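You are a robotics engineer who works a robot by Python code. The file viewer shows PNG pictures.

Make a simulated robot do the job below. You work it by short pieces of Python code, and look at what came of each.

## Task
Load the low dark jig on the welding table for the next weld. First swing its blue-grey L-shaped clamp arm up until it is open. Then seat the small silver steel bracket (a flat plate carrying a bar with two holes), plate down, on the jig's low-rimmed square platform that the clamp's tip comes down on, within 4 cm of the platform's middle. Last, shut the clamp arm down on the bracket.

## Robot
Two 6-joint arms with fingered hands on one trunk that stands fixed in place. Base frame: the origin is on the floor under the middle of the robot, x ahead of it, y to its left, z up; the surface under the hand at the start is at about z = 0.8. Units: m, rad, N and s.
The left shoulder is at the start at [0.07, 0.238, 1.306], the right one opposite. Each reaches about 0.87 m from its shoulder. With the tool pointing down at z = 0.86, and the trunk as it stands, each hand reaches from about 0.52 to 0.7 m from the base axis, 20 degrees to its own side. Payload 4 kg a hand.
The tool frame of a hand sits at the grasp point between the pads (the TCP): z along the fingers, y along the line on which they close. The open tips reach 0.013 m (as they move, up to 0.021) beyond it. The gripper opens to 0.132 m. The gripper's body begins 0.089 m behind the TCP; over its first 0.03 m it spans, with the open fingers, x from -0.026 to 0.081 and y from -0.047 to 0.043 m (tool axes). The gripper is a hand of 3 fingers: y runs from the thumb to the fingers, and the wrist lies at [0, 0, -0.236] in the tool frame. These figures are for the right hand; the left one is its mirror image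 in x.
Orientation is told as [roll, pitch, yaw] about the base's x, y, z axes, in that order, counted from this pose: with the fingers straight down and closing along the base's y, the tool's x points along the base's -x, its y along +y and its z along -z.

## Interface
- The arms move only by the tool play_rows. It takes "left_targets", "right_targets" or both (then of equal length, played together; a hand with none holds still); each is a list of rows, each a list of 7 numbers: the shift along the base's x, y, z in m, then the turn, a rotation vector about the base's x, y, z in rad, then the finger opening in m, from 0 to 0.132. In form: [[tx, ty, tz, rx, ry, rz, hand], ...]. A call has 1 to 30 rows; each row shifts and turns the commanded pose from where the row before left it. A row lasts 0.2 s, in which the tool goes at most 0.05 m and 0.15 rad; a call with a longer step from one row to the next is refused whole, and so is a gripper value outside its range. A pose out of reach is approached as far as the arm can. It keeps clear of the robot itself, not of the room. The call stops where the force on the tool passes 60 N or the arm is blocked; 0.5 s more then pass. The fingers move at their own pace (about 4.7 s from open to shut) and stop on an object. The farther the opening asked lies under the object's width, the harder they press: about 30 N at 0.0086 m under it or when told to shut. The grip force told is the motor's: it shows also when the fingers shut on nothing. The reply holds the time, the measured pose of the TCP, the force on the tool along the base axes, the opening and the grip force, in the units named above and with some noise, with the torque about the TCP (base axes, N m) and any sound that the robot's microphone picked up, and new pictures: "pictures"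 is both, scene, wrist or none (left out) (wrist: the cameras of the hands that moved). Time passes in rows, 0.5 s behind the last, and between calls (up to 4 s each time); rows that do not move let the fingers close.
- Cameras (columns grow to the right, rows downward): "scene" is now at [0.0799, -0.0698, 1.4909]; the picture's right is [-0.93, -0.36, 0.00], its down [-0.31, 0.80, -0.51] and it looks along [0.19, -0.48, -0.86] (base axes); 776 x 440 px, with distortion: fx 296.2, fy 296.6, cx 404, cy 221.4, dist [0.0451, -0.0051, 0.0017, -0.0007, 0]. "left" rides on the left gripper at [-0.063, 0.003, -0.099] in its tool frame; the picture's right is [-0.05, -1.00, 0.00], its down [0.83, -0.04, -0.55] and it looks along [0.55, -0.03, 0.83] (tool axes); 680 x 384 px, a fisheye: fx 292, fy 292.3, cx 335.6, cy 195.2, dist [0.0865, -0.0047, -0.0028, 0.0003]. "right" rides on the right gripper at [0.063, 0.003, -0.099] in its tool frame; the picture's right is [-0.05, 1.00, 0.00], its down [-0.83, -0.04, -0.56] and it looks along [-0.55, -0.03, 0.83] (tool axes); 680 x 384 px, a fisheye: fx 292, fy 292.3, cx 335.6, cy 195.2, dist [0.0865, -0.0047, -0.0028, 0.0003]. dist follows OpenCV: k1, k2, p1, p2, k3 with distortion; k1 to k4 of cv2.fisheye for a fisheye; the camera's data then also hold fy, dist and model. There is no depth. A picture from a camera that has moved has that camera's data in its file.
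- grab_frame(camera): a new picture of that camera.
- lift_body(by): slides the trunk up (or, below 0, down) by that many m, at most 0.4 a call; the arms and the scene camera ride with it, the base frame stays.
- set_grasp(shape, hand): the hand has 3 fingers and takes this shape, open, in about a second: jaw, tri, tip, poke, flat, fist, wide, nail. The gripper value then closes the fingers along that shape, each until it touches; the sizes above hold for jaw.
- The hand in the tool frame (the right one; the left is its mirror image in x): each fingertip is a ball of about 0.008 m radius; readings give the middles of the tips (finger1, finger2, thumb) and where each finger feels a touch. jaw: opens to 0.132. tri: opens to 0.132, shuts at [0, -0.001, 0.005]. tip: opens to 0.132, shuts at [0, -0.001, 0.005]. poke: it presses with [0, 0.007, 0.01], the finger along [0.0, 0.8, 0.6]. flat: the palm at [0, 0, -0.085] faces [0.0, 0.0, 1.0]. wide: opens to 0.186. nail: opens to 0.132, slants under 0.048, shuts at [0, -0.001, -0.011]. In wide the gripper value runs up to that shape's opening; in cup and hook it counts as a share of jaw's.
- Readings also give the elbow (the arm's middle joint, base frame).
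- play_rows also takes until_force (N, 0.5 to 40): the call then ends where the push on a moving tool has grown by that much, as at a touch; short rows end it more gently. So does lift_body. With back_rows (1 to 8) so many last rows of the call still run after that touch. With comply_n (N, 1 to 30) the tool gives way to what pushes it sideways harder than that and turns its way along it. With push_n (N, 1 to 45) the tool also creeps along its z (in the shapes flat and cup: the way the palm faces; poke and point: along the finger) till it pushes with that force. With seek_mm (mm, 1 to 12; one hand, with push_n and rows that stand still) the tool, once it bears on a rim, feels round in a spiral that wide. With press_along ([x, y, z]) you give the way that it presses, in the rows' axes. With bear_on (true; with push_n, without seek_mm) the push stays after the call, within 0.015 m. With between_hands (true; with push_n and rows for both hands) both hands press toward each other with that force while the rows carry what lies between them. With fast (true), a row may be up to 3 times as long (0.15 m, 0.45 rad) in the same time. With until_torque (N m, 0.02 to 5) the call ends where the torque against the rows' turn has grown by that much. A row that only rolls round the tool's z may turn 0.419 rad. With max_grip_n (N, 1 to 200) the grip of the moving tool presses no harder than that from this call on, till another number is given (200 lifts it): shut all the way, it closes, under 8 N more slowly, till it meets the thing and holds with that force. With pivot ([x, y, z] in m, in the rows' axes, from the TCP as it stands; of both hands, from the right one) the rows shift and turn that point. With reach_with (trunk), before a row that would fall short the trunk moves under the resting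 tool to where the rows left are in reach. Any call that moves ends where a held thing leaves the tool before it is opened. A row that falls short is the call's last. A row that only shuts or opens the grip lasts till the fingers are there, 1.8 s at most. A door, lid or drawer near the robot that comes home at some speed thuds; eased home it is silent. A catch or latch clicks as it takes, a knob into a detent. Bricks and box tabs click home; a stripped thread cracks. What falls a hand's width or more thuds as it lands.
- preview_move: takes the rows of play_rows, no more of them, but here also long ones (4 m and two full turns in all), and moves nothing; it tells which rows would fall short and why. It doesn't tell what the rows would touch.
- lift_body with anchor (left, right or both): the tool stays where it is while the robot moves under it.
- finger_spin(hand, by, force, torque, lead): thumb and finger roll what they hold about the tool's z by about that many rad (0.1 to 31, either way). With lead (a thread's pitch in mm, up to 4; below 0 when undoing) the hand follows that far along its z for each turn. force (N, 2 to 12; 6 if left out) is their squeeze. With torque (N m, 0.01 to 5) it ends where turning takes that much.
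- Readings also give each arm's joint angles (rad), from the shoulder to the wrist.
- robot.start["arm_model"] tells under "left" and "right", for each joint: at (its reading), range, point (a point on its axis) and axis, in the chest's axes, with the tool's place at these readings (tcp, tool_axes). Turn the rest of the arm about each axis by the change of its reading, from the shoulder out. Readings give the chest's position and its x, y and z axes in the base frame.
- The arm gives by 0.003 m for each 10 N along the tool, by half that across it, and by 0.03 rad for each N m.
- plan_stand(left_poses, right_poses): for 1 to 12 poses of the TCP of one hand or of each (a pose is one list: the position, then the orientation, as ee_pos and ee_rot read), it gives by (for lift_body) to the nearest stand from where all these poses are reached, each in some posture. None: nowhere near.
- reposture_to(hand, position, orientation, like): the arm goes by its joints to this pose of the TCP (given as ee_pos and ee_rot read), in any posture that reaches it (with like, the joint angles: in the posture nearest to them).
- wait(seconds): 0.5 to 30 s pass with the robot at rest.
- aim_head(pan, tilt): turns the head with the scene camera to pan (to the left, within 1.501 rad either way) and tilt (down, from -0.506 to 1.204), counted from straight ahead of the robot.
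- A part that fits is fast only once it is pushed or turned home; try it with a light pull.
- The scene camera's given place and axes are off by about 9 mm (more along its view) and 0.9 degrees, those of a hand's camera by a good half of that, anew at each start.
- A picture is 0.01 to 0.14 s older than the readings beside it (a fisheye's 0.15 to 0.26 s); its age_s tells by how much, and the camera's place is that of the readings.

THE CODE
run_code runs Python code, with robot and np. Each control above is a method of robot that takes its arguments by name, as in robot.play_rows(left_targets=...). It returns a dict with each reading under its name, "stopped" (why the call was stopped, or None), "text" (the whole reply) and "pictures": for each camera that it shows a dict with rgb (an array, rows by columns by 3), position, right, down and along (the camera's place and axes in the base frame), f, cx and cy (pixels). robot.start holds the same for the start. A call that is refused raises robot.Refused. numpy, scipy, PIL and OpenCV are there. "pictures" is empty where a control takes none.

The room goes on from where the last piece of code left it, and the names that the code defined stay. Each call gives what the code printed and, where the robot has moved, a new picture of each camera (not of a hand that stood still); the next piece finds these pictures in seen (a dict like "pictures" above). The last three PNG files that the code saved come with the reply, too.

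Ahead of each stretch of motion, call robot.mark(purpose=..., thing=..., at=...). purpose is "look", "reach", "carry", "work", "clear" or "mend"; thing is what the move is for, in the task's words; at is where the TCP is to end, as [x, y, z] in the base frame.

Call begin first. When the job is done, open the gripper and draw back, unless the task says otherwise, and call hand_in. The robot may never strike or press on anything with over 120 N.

Request:
begin()

```text
The code runs in /workdir/runs/start0.
time: 0.0
left_ee_pos: [0.4109, 0.3609, 1.0759]
left_ee_rot: [-0.001, 0.002, 0.0]
left_contact_force: [-0.4, 0.2, 1.1]
left_ft_torque: [-0.01, 0.02, -0.02]
left_width: 0.1319
left_finger_force: 0.1
left_shape: jaw
left_fingertips: [[-0.0117, 0.0737, 0.0047], [0.012, 0.0736, 0.0055], [-0.0001, -0.0753, 0.004]]
left_joint angles: [-0.365, 2.377, 0.0, 2.129, -1.037, 0.85, -1.061]
left_elbow: [0.1822, 0.4593, 1.512]
right_ee_pos: [0.3936, -0.4535, 1.1421]
right_ee_rot: [0.0, 0.002, 0.002]
right_contact_force: [-0.1, -0.7, -0.1]
right_ft_torque: [0.02, 0.03, -0.03]
right_width: 0.1321
right_finger_force: 0.0
right_shape: jaw
right_fingertips: [[0.0121, 0.0738, 0.0053], [-0.0118, 0.0734, 0.0057], [-0.0001, -0.0742, 0.0043]]
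right_joint angles: [0.171, 1.658, 0.0, 2.002, -1.421, 1.689, 2.004]
right_elbow: [0.0944, -0.5579, 1.3362]
trunk travel left (down, up): [-0.751, 0.189]
chest position: [0.0025, -0.0001, 1.3053]
chest axes: [[1.0, 0.0004, -0.0019], [-0.0004, 1.0, 0.0004], [0.0019, -0.0004, 1.0]]
head pan, tilt: [-1.197, 1.03]
at 0 s; pictures: scene, right, left
```

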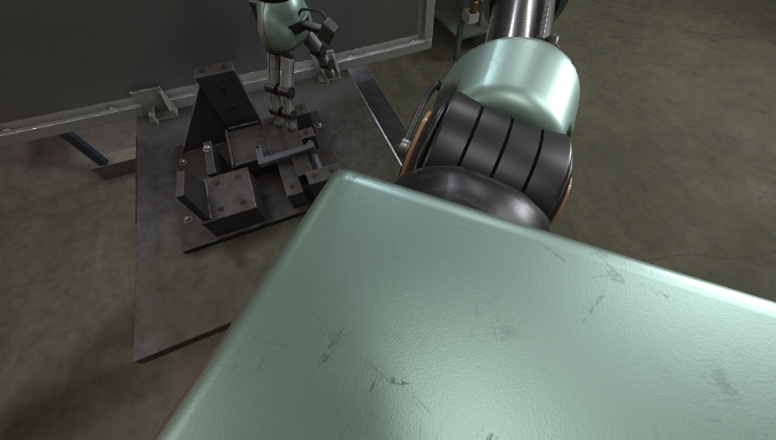

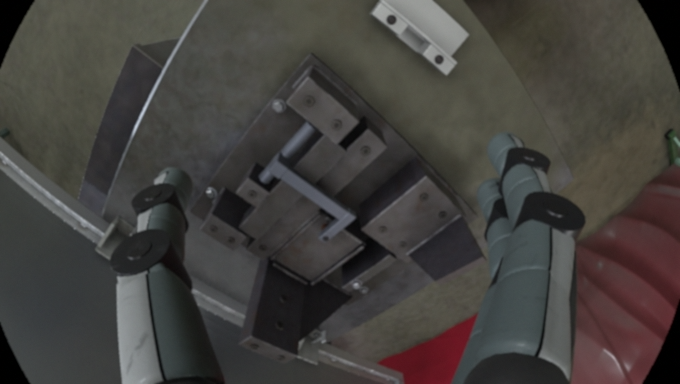

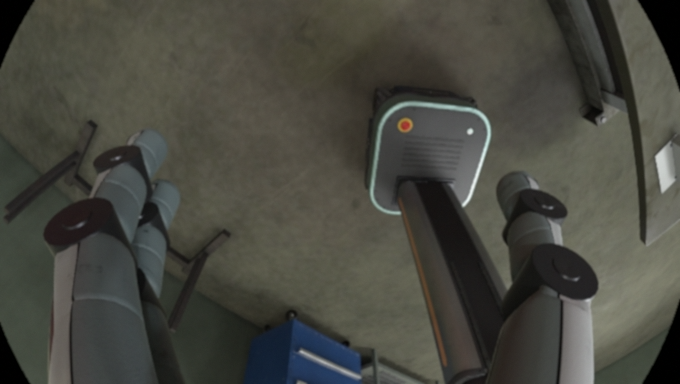

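```python
import cv2
from PIL import Image
print(robot.start.keys())
for k,p in robot.start['pictures'].items():
    print(k,{a:(b if a!='rgb' else b.shape) for a,b in p.items()})
def up(p,name,box=None,s=3):
    im=p['rgb'] if isinstance(p,dict) else p
    if box: im=im[box[1]:box[3],box[0]:box[2]]
    im=cv2.resize(np.ascontiguousarray(im),None,fx=s,fy=s,interpolation=cv2.INTER_CUBIC)
    im=(255*(im/255.)**0.7).astype(np.uint8)
    Image.fromarray(im).save(name)
S0=robot.start['pictures']
up(S0['scene'],'a.png',(130,30,410,270),5)
up(S0['right'],'b.png',(180,0,520,384),4)
print(robot.start['arm_model'])
```

```text
dict_keys(['stopped', 'text', 'time', 'left_ee_pos', 'left_ee_rot', 'left_contact_force', 'left_ft_torque', 'left_width', 'left_finger_force', 'left_shape', 'left_fingertips', 'left_joint angles', 'left_elbow', 'right_ee_pos', 'right_ee_rot', 'right_contact_force', 'right_ft_torque', 'right_width', 'right_finger_force', 'right_shape', 'right_fingertips', 'right_joint angles', 'right_elbow', 'trunk travel left (down, up)', 'chest position', 'chest axes', 'head pan, tilt', 'pictures', 'arm_model'])
scene {'position': array([ 0.0799, -0.0698,  1.4909]), 'right': array([-0.9311, -0.3647,  0.0016]), 'down': array([-0.3136,  0.7983, -0.5141]), 'along': array([ 0.1862, -0.4792, -0.8577]), 'f': 296.2, 'cx': 404.0, 'cy': 221.4, 'fy': 296.6, 'dist': array([ 0.0451, -0.0051,  0.0017, -0.0007,  0.    ]), 'model': 'radial', 'age_s': 0.026, 'rgb': (440, 776, 3)}
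right {'position': array([ 0.3302, -0.451 ,  1.2408]), 'right': array([ 0.0514,  0.9987, -0.0011]), 'down': array([ 0.8304, -0.0421,  0.5556]), 'along': array([ 0.5548, -0.0294, -0.8315]), 'f': 292.0, 'cx': 335.6, 'cy': 195.2, 'fy': 292.3, 'dist': array([ 0.0865, -0.0047, -0.0028,  0.0003]), 'model': 'fisheye', 'age_s': 0.221, 'rgb': (384, 680, 3)}
left {'position': array([0.4738, 0.3637, 1.1757]), 'right': array([ 5.230e-02, -9.986e-01, -4.000e-04]), 'down': array([-0.8295, -0.0436,  0.5567]), 'along': array([-0.556 , -0.0288, -0.8307]), 'f': 292.0, 'cx': 335.6, 'cy': 195.2, 'fy': 292.3, 'dist': array([ 0.0865, -0.0047, -0.0028,  0.0003]), 'model': 'fisheye', 'age_s': 0.232, 'rgb': (384, 680, 3)}
{'left': {'at': [-0.36495, 2.37644, 0.0, 2.12895, -1.03742, 0.8498, -1.06064], 'range': [[-1.15192, 2.96706], [-0.40143, 2.56563], [0.0, 0.0], [0.03491, 2.51327], [-2.86234, 2.86234], [-2.00713, 2.00713], [-3.00197, 3.00197]], 'point': [[0.0676, 0.1684, 0.0005], [0.0676, 0.2382, 0.0005], [0.0922, 0.3048, 0.0653], [0.1776, 0.4603, 0.2059], [0.2653, 0.4408, 0.1509], [0.4063, 0.362, 0.0097], [0.4064, 0.362, -0.0453]], 'axis': [[0.0, -1.0, 0.0004], [0.9348, -0.0001, -0.3551], [0.0, 0.0, 0.0], [-0.246, 0.721, -0.6478], [-0.6573, 0.3671, 0.6582], [0.4883, 0.8727, 0.001], [-0.0027, 0.0004, 1.0]], 'slides': [False, False, False, False, False, False, False], 'tcp': [0.4069, 0.362, -0.2266], 'tool_axes': [[-1.0, 0.0, -0.0027], [0.0, 1.0, -0.0004], [0.0027, -0.0004, -1.0]]}, 'right': {'at': [0.17174, 1.65771, 0.0, 2.00189, -1.42035, 1.69, 2.00294], 'range': [[-1.15192, 2.96706], [-0.40143, 2.56563], [0.0, 0.0], [0.03491, 2.51327], [-2.86234, 2.86234], [-2.00713, 2.00713], [-3.00197, 3.00197]], 'point': [[0.0676, -0.1674, 0.0006], [0.0676, -0.2372, 0.0007], [0.0661, -0.333, 0.0089], [0.0922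, -0.5565, 0.0333], [0.1951, -0.5415, 0.0501], [0.3884, -0.4522, 0.076], [0.3885, -0.4523, 0.021]], 'axis': [[0.0, -1.0, 0.0004], [-0.985, -0.0001, -0.1727], [0.0, 0.0, 0.0], [-0.1721, 0.0872, 0.9812], [0.9011, 0.4163, 0.121], [-0.4192, 0.9079, -0.0015], [0.0026, -0.0004, -1.0]], 'slides': [False, False, False, False, False, False, False], 'tcp': [0.389, -0.4523, -0.1603], 'tool_axes': [[-1.0, -0.0005, -0.0026], [-0.0005, 1.0, -0.0004], [0.0026, -0.0004, -1.0]]}}
at 0 s; pictures: a.png, b.png
```

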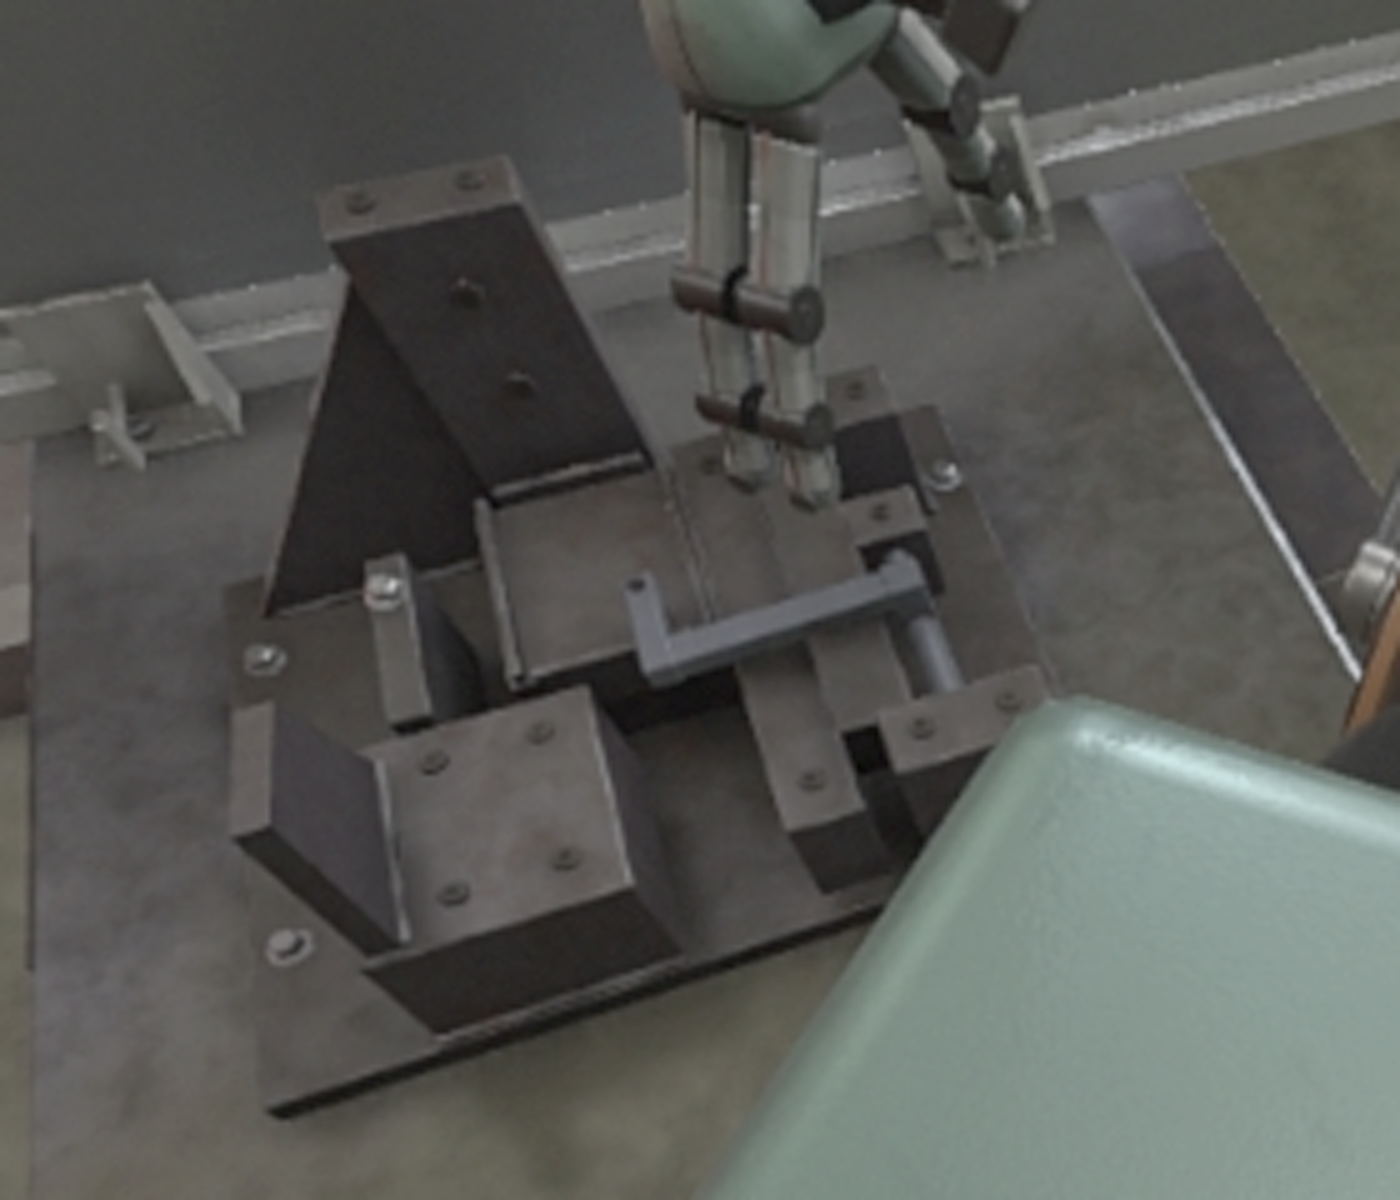

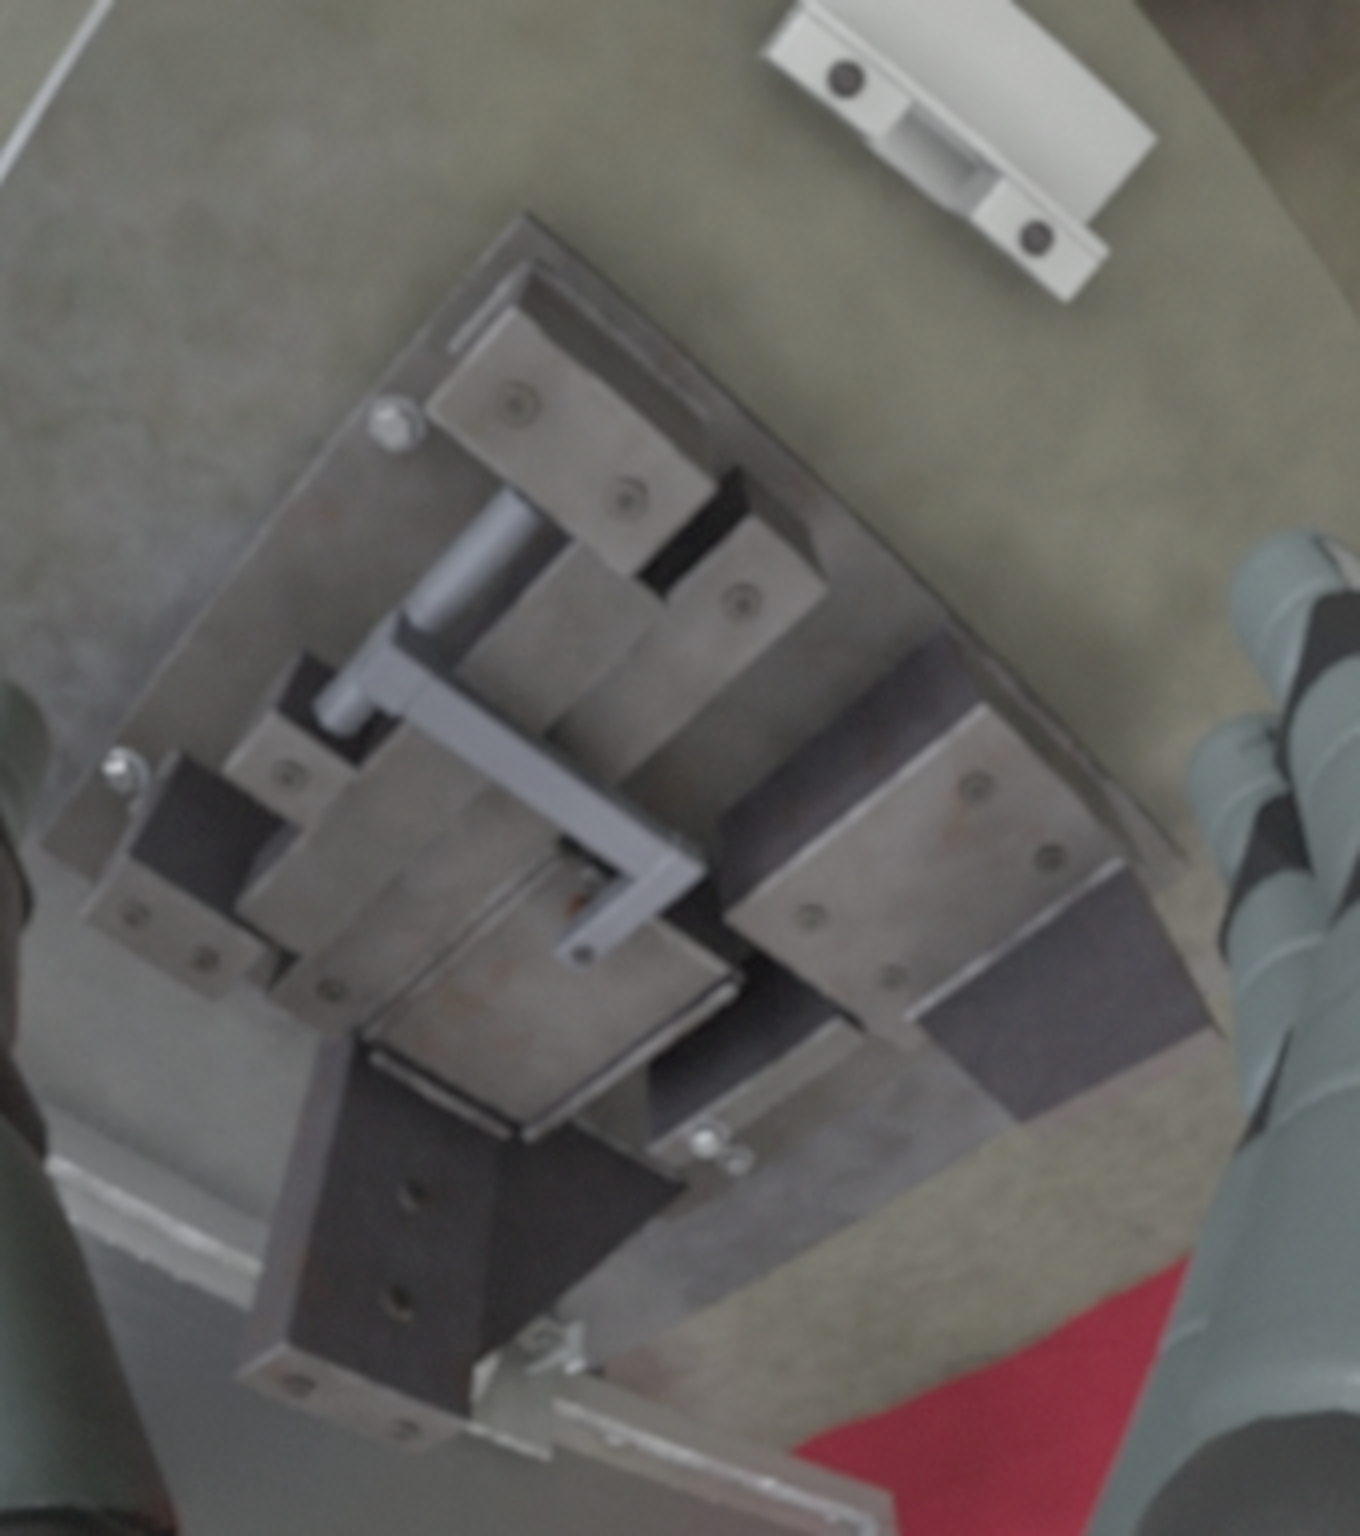

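```python
from scipy.spatial.transform import Rotation as Rot
np.set_printoptions(precision=4,suppress=True,linewidth=150)
def Kmat(p): return np.array([[p['f'],0,p['cx']],[0,p['fy'],p['cy']],[0,0,1.]])
def Rc(p): return np.stack([p['right'],p['down'],p['along']],1)
def ray(p,uv):
    a=np.array(uv,float).reshape(1,1,2)
    if p['model']=='fisheye': n=cv2.fisheye.undistortPoints(a,Kmat(p),np.array(p['dist']))[0,0]
    else: n=cv2.undistortPoints(a,Kmat(p),np.array(p['dist']))[0,0]
    d=Rc(p)@np.array([n[0],n[1],1]); return np.array(p['position']),d/np.linalg.norm(d)
def proj(p,X):
    X=np.atleast_2d(np.array(X,float)); c=(X-p['position'])@Rc(p)
    if p['model']=='fisheye':
        r=np.hypot(c[:,0],c[:,1]); th=np.arctan2(r,c[:,2]); k=p['dist']
        td=th*(1+k[0]*th**2+k[1]*th**4+k[2]*th**6+k[3]*th**8)
        return np.stack([p['cx']+p['f']*td*c[:,0]/r,p['cy']+p['fy']*td*c[:,1]/r],1)
    return cv2.projectPoints(c.reshape(-1,1,3),np.zeros(3),np.zeros(3),Kmat(p),np.array(p['dist']))[0][:,0]
def tri(*obs):
    A=np.zeros((3,3));b=np.zeros(3);rs=[ray(p,uv) for p,uv in obs]
    for o,d in rs:
        M=np.eye(3)-np.outer(d,d);A+=M;b+=M@o
    X=np.linalg.solve(A,b)
    return X,max(np.linalg.norm(np.cross(X-o,d)) for o,d in rs)
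def onz(p,uv,z):
    o,d=ray(p,uv); return o+d*(z-o[2])/d[2]
def px(XY,off,s): return (off[0]+(XY[0]+.5)/s-.5,off[1]+(XY[1]+.5)/s-.5)
M={'tiphole':((637,584),(583,955)),'elbow':((648,673),(706,872)),'bb1':((540,733),(812,915)),'bb2':((567,858),(976,787)),'bb3':((453,892),(1050,857)),'bb4':((433,762),(892,975)),
'bar1':((812,780),(741,601)),'h1':((922,728),(628,498)),'h2':((1009,700),(518,404)),'h3':((880,513),(288,775)),'base1':((944,474),(122,768)),'t1':((360,203),(405,1430)),'t2':((470,181),(298,1385)),
'f1':((465,293),(398,1300)),'f2':((517,386),(411,1193)),'bolt':((384,590),(706,1140)),'p1':((518,682),(738,982)),'p2':((483,503),(525,1135)),'far':((853,388),(135,913)),'bar2':((712,465),(331,990)),'base2':((264,658),(737,1160)),'bbc':((632,880),(985,703)),'bbc2':((587,688),(727,915))}
M={k:(px(a,(130,30),5),px(b,(180,0),4)) for k,(a,b) in M.items()}
P={}
for k,(a,b) in M.items():
    X,e=tri((S0['scene'],a),(S0['right'],b));P[k]=X;print(k,X,round(e,4))
up(S0['left'],'a.png',(600,100,680,260),8)
up(S0['right'],'b.png',(350,0,490,100),8)
```

```text
tiphole [ 0.6686 -0.4846  0.8807] 0.0098
elbow [ 0.6242 -0.4322  0.8828] 0.0092
bb1 [ 0.6656 -0.386   0.8653] 0.0103
bb2 [ 0.5983 -0.3231  0.8712] 0.0103
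bb3 [ 0.6364 -0.2861  0.8704] 0.0104
bb4 [ 0.7017 -0.3486  0.8671] 0.0101
bar1 [ 0.5175 -0.415   0.8655] 0.011
h1 [ 0.4669 -0.4522  0.8907] 0.0105
h2 [ 0.4321 -0.4829  0.8966] 0.0103
h3 [ 0.5746 -0.5881  0.8796] 0.0119
base1 [ 0.6047 -0.6875  0.8203] 0.0128
t1 [ 0.8593 -0.5834  0.9962] 0.0049
t2 [ 0.8305 -0.6299  0.9891] 0.0051
f1 [ 0.8208 -0.5852  0.9503] 0.0076
f2 [ 0.823  -0.5866  0.8872] 0.0091
bolt [ 0.8043 -0.4346  0.8707] 0.0081
p1 [ 0.7126 -0.4174  0.8531] 0.0087
p2 [ 0.8307 -0.5306  0.8431] 0.0088
far [ 0.6451 -0.6758  0.8774] 0.0131
bar2 [ 0.7233 -0.613   0.8419] 0.0107
base2 [ 0.9295 -0.4117  0.7877] 0.0084
bbc [ 0.5596 -0.3238  0.8725] 0.0108
bbc2 [ 0.6651 -0.4226  0.8627] 0.0099
at 0 s; pictures: a.png, b.png
```

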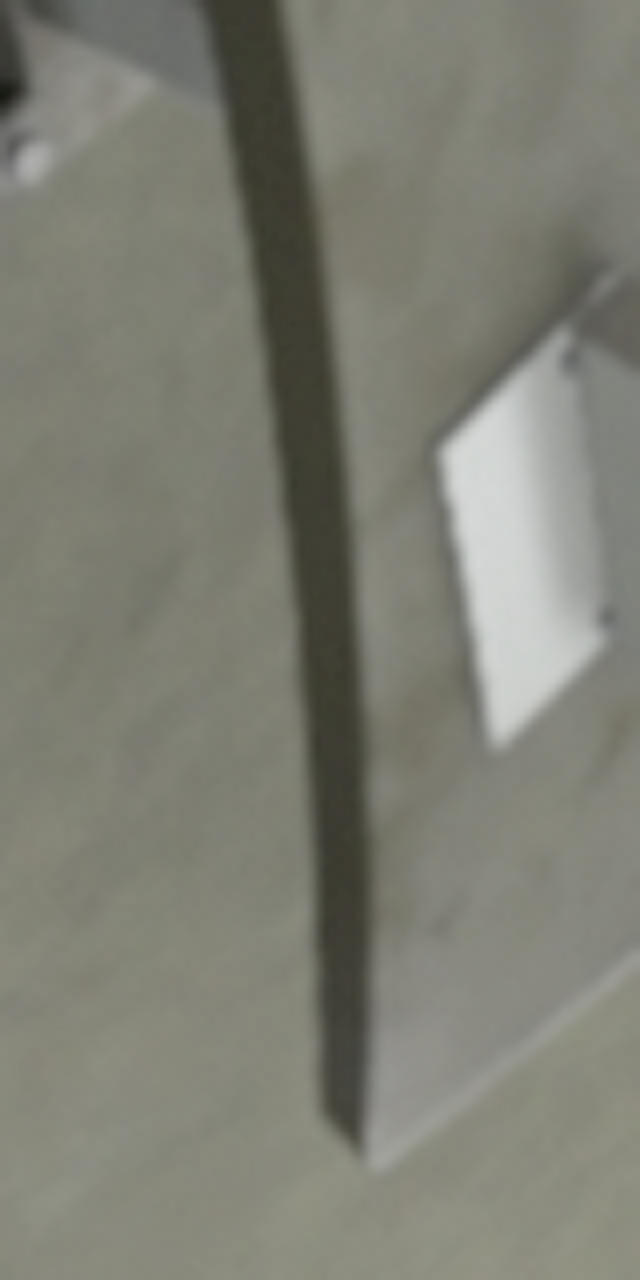

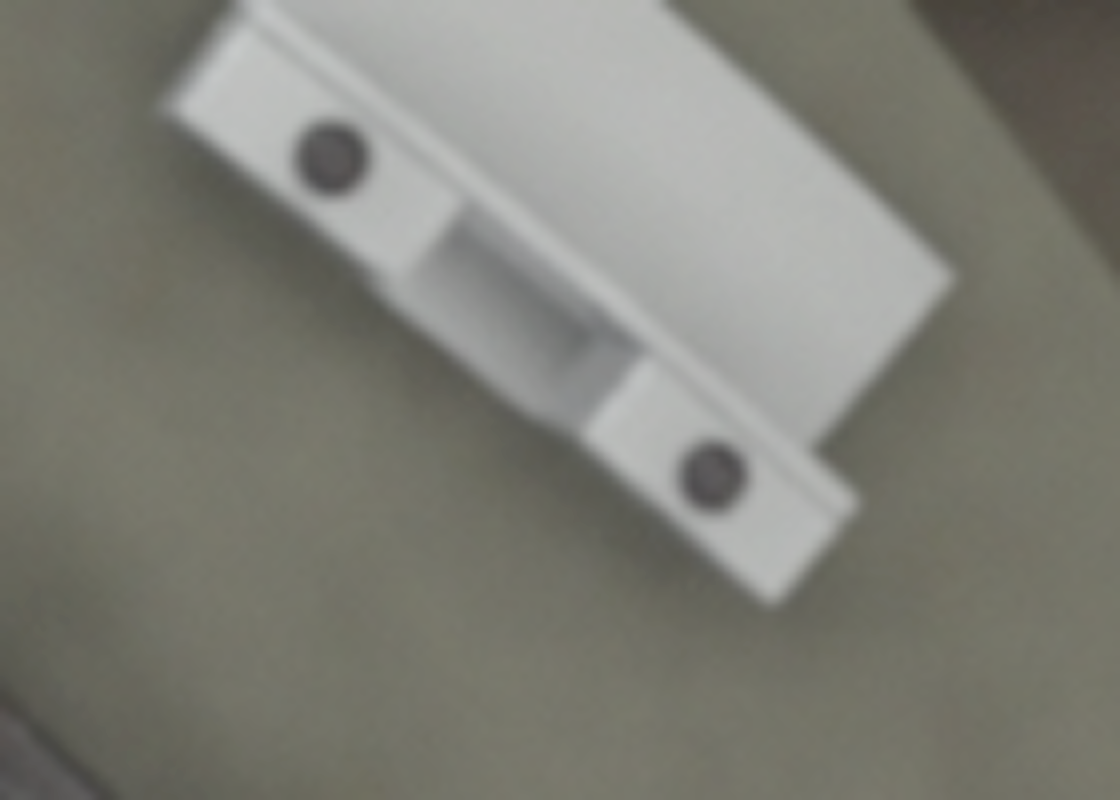

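```python
robot.mark(purpose="look",thing="jig and bracket",at=list(robot.start['right_ee_pos']))
r=robot.aim_head(pan=-0.62,tilt=0.9)
print(r['text'])
S1=r['pictures']['scene']
print({a:b for a,b in S1.items() if a!='rgb'})
up(S1,'a.png',(260,60,560,360),5)
```

```text
time: 1.4
left_ee_pos: [0.4111, 0.3608, 1.0762]
left_ee_rot: [-0.001, 0.002, 0.0]
left_contact_force: [-0.7, -0.1, 0.2]
left_ft_torque: [0.02, 0.0, -0.01]
left_width: 0.1319
left_finger_force: 0.1
left_shape: jaw
left_fingertips: [[-0.0117, 0.0737, 0.0047], [0.012, 0.0736, 0.0055], [-0.0001, -0.0753, 0.004]]
left_joint angles: [-0.365, 2.379, 0.0, 2.128, -1.035, 0.85, -1.063]
left_elbow: [0.1829, 0.4568, 1.5086]
right_ee_pos: [0.3932, -0.4536, 1.1423]
right_ee_rot: [0.0, 0.002, 0.001]
right_contact_force: [-0.5, 0.9, -0.3]
right_ft_torque: [0.02, -0.03, -0.01]
right_width: 0.1321
right_finger_force: 0.0
right_shape: jaw
right_fingertips: [[0.0121, 0.0738, 0.0053], [-0.0118, 0.0734, 0.0057], [-0.0001, -0.0742, 0.0043]]
right_joint angles: [0.171, 1.66, 0.0, 2.002, -1.419, 1.689, 2.002]
right_elbow: [0.0956, -0.5574, 1.3372]
trunk travel left (down, up): [-0.751, 0.189]
chest position: [0.0025, -0.0001, 1.3053]
chest axes: [[1.0, 0.0, -0.0019], [0.0, 1.0, 0.0004], [0.0019, -0.0004, 1.0]]
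head pan, tilt: [-0.621, 0.901]
{'position': array([ 0.1207, -0.0491,  1.501 ]), 'right': array([-0.5819, -0.8133,  0.0008]), 'down': array([-0.6389,  0.4566, -0.6191]), 'along': array([ 0.5032, -0.3607, -0.7853]), 'f': 296.2, 'cx': 404.0, 'cy': 221.4, 'fy': 296.6, 'dist': array([ 0.0451, -0.0051,  0.0017, -0.0007,  0.    ]), 'model': 'radial', 'age_s': 0.016}
at 1 s; pictures: scene, a.png
```

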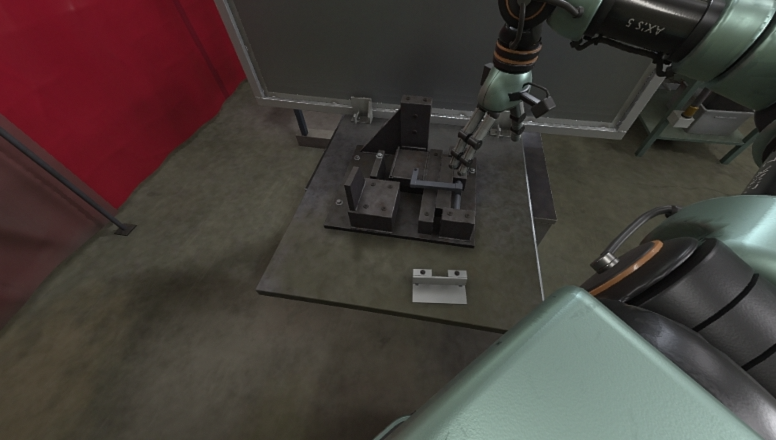

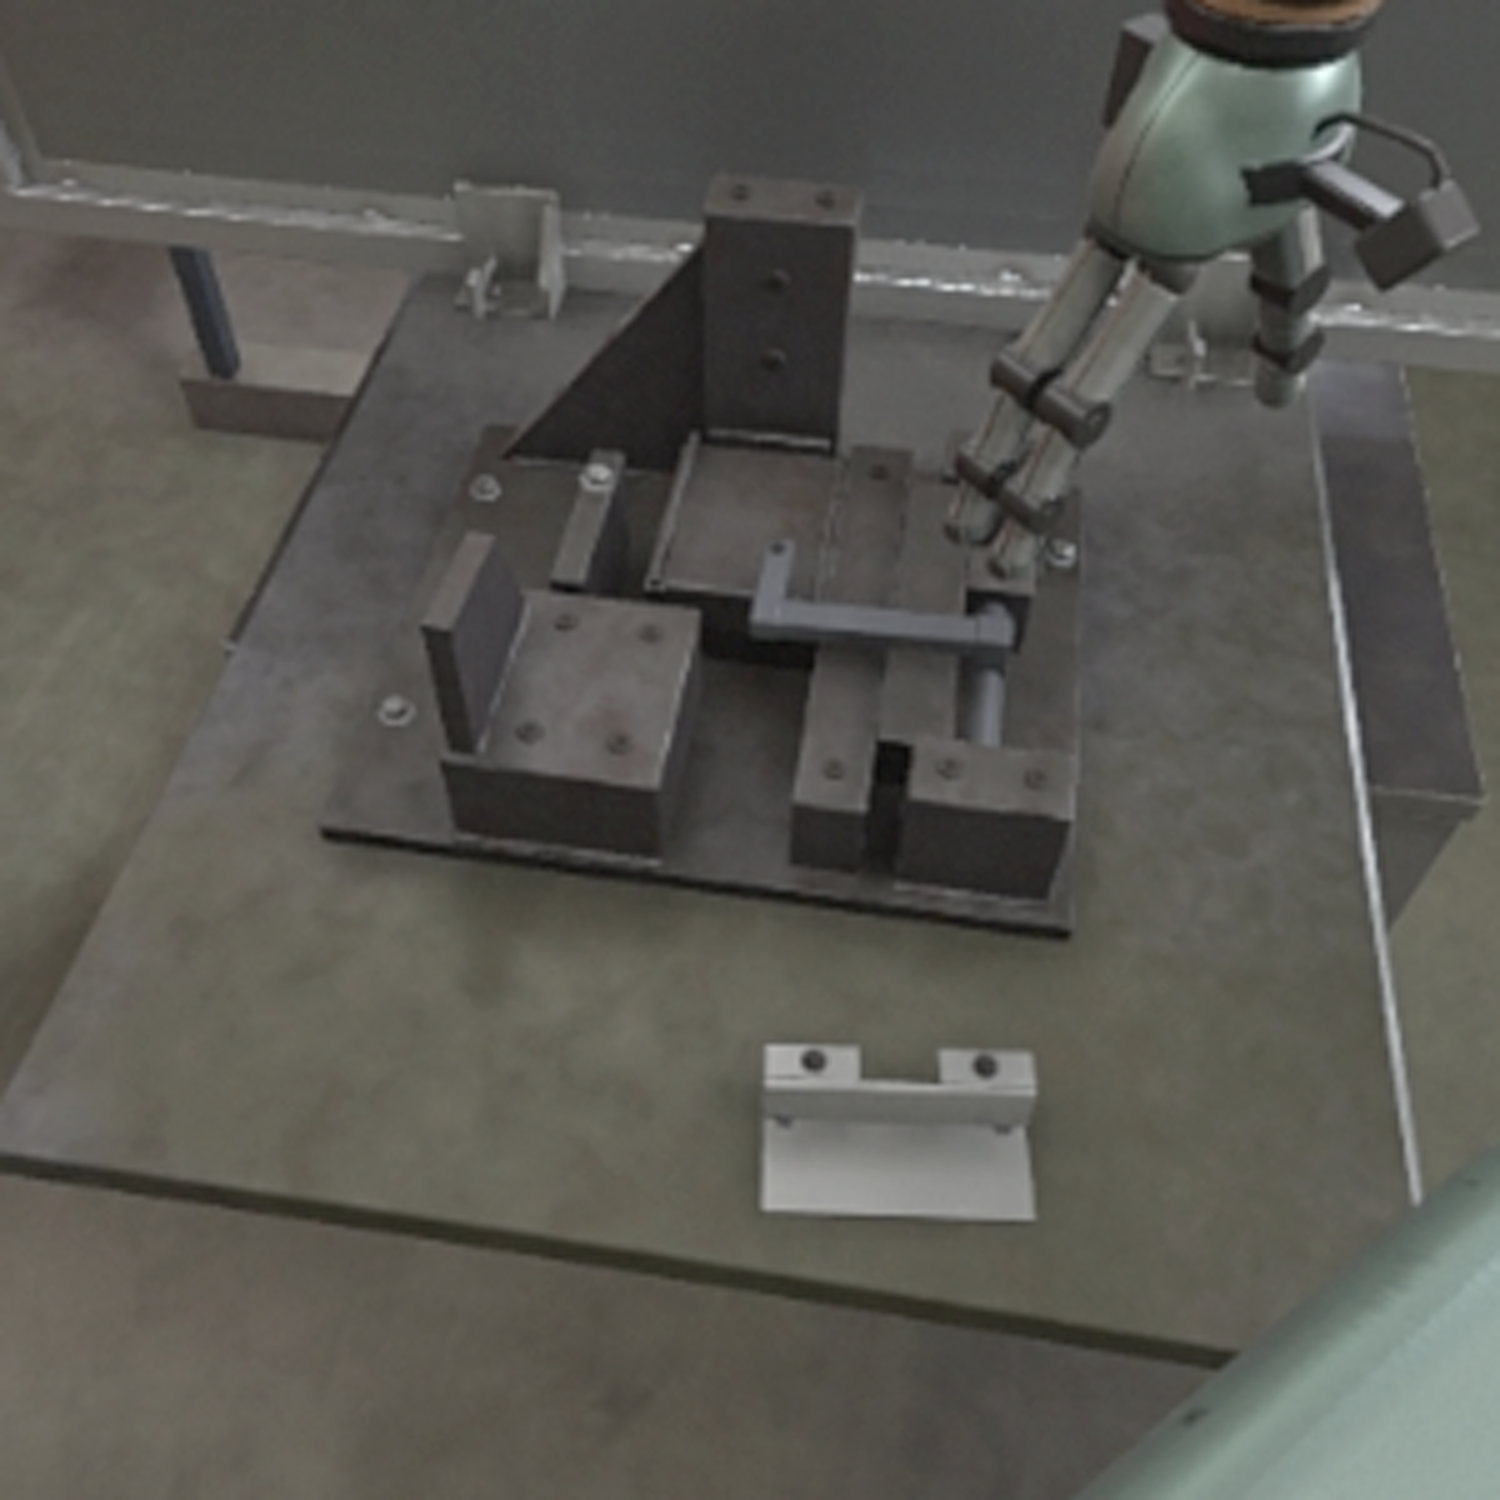

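```python
def avg(cam,n=8):
    ps=[robot.grab_frame(camera=cam)['pictures'][cam] for _ in range(n)]
    p=dict(ps[-1]); p['rgb']=np.mean([q['rgb'].astype(np.float32) for q in ps],0)
    for k in ('position','right','down','along'): p[k]=np.mean([q[k] for q in ps],0)
    p['cam']=cam
    return p
def up(p,name,box=None,s=3,g=0.7,gain=1.0,pts=None):
    im=(p['rgb'] if isinstance(p,dict) else p).astype(np.float32)
    if box: im=im[box[1]:box[3],box[0]:box[2]]
    else: box=(0,0)
    im=cv2.resize(np.ascontiguousarray(im),None,fx=s,fy=s,interpolation=cv2.INTER_CUBIC)
    im=np.ascontiguousarray((255*np.clip(im*gain/255.,0,1)**g).astype(np.uint8))
    if pts is not None:
        for q in pts: cv2.circle(im,(int((q[0]-box[0]+.5)*s),int((q[1]-box[1]+.5)*s)),3,(255,0,0),-1)
    Image.fromarray(im).save(name)
S1=avg('scene');R0=avg('right');L0=avg('left')
up(S1,'a.png',(380,125,500,245),11,gain=1.5)
up(R0,'b.png',(240,120,390,300),8,gain=1.5)
up(S1,'c.png',(400,255,480,315),14)
```

```text
at 1 s; pictures: a.png, b.png, c.png
```

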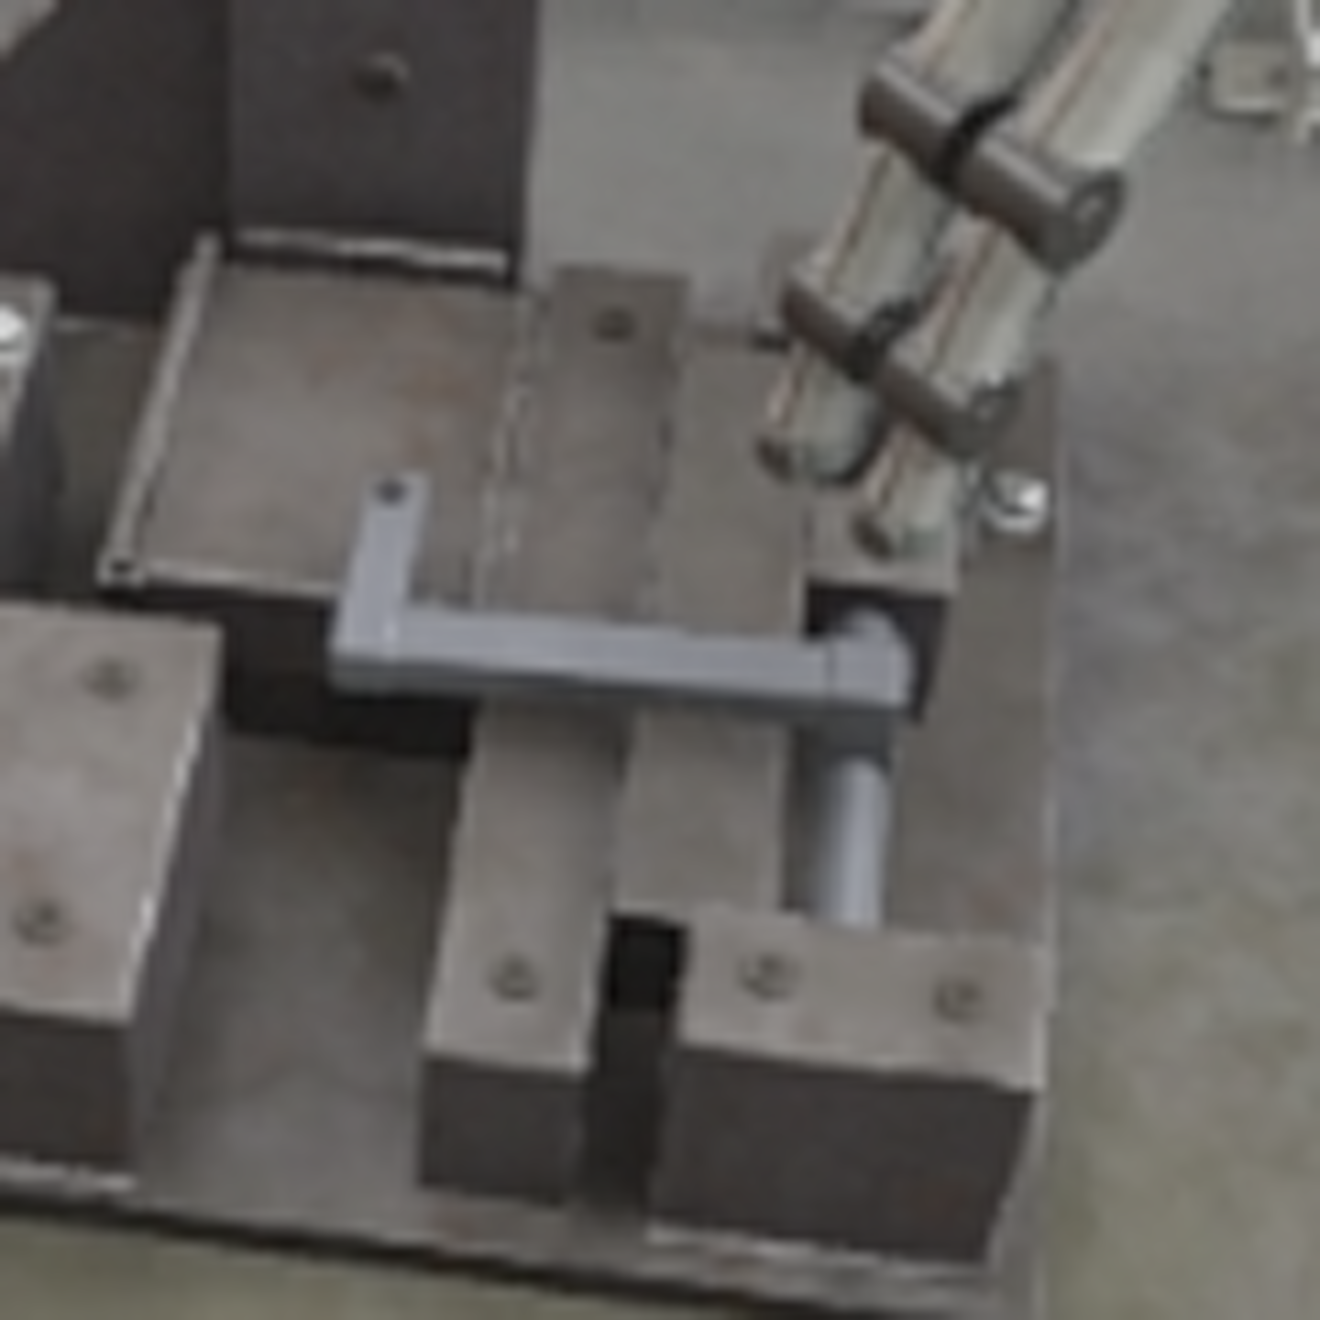

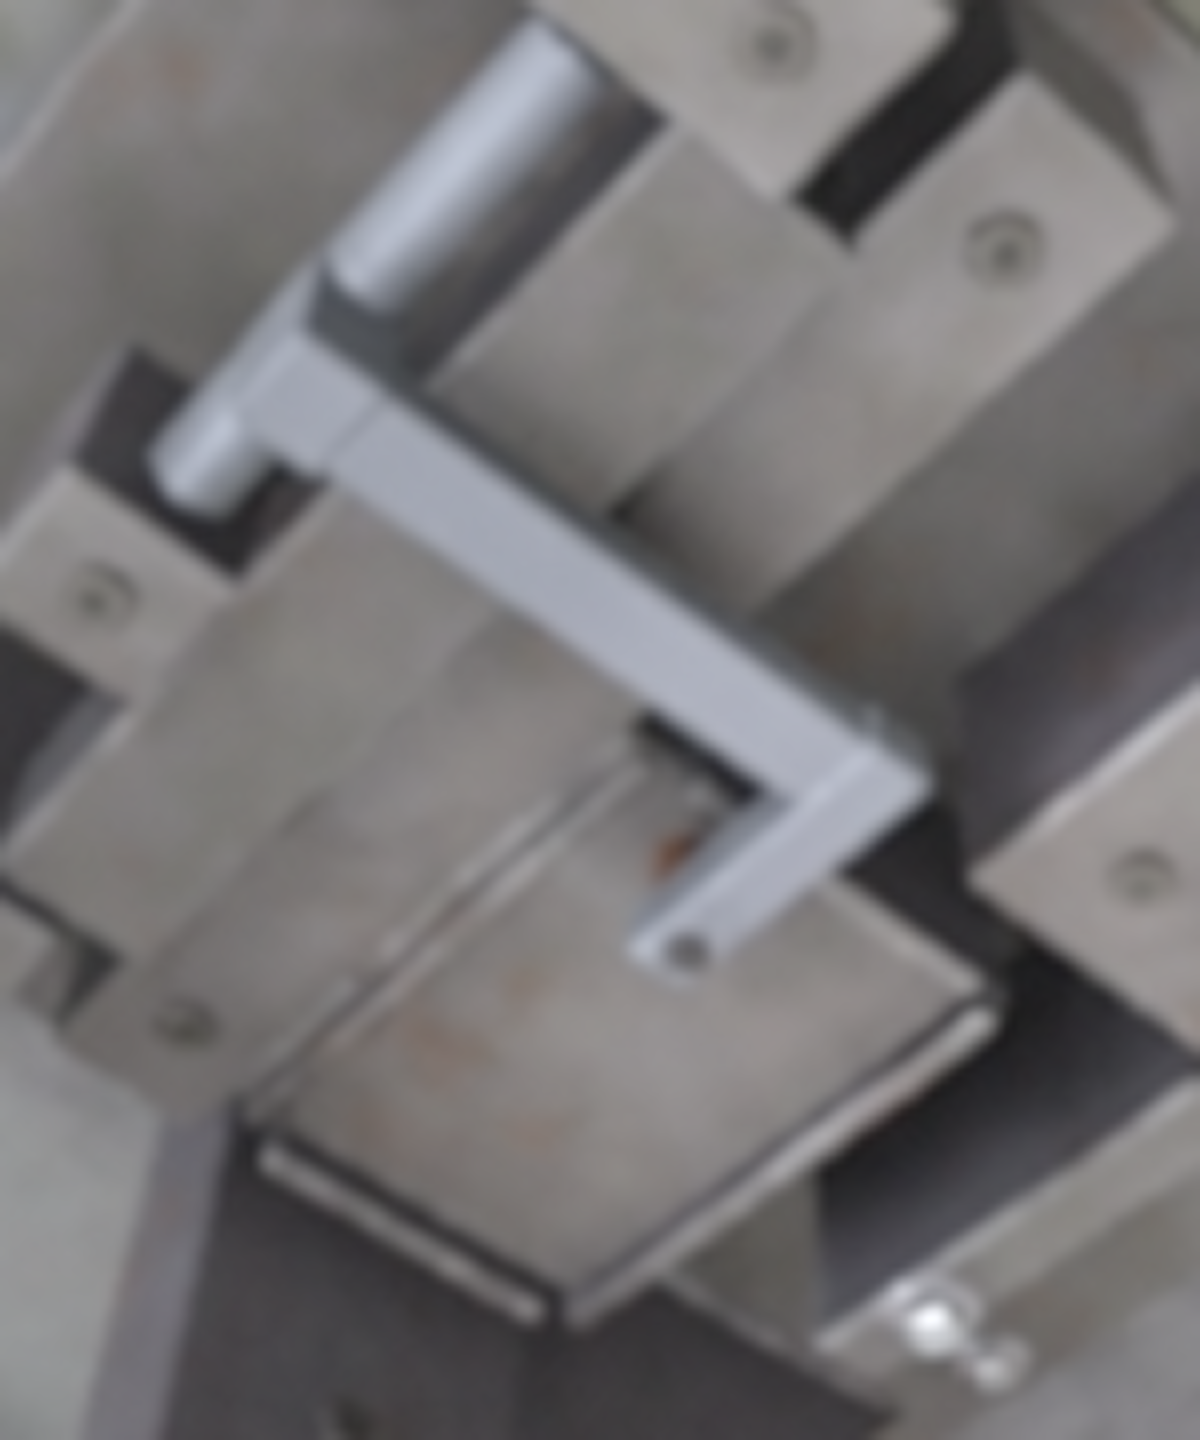

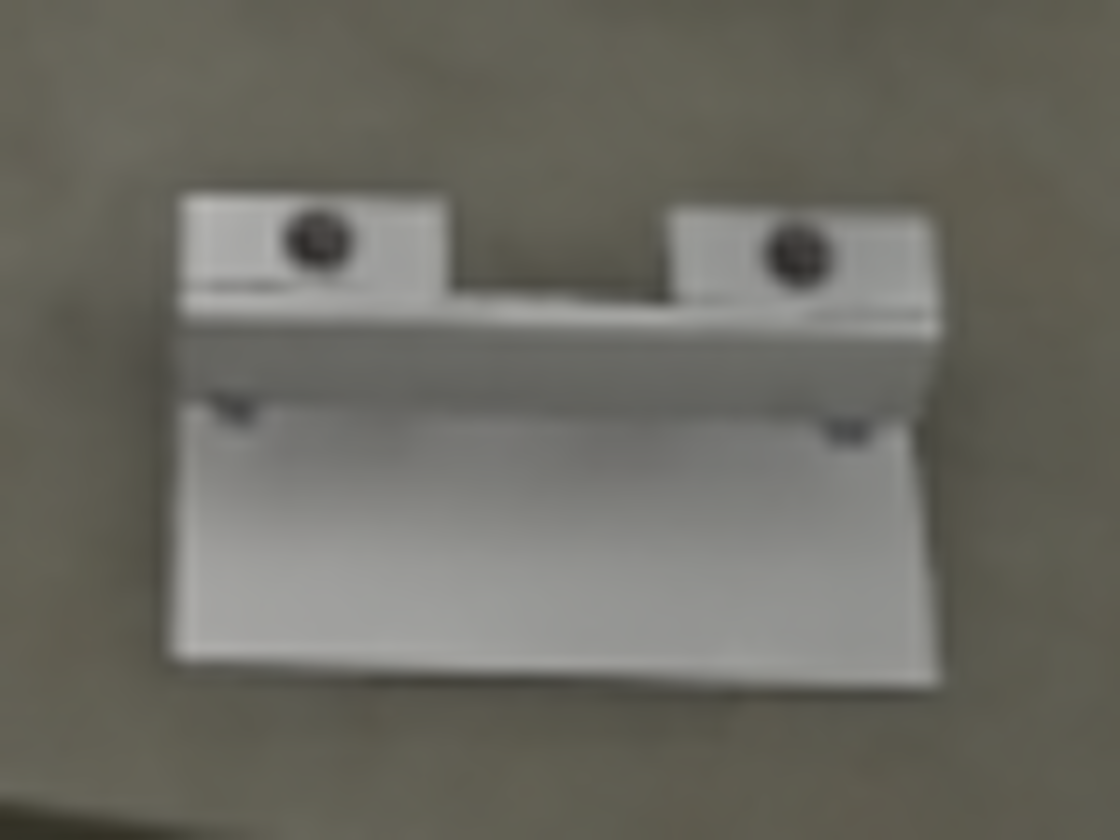

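```python
R_0=np.diag([-1.,1,-1])
def Rtool(rpy): return Rot.from_euler('xyz',rpy).as_matrix()@R_0
st=r
tips=np.array(st['right_ee_pos'])+np.array(st['right_fingertips'])@Rtool(st['right_ee_rot']).T
print(tips)
def ring(p,X,rad=0.008,n=24):
    d=X-p['position'];d/=np.linalg.norm(d);a=np.cross(d,[0.3,0.5,0.1]);a/=np.linalg.norm(a);b=np.cross(d,a)
    return proj(p,[X+rad*(a*np.cos(t)+b*np.sin(t)) for t in np.linspace(0,2*np.pi,n,endpoint=False)]+[X])
up(S1,'a.png',(435,100,535,180),12,gain=1.3,pts=np.vstack([ring(S1,t) for t in tips]))
up(R0,'b.png',(460,115,560,230),10,gain=1.3,pts=np.vstack([ring(R0,t) for t in tips]))
up(R0,'c.png',(125,150,225,240),10,gain=1.3,pts=np.vstack([ring(R0,t) for t in tips]))
print(proj(S1,tips),proj(R0,tips),proj(S0['scene'],tips))
```

```text
[[ 0.381  -0.3798  1.137 ]
 [ 0.4049 -0.3802  1.1366]
 [ 0.3934 -0.5278  1.138 ]]
[[468.9026 170.4202]
 [460.0496 163.3742]
 [519.6324 137.018 ]] [[509.0163 152.3406]
 [495.4177 198.1417]
 [175.0607 192.6907]] [[305.2646 127.3234]
 [293.1785 123.7033]
 [339.2533  75.6186]]
at 1 s; pictures: a.png, b.png, c.png
```

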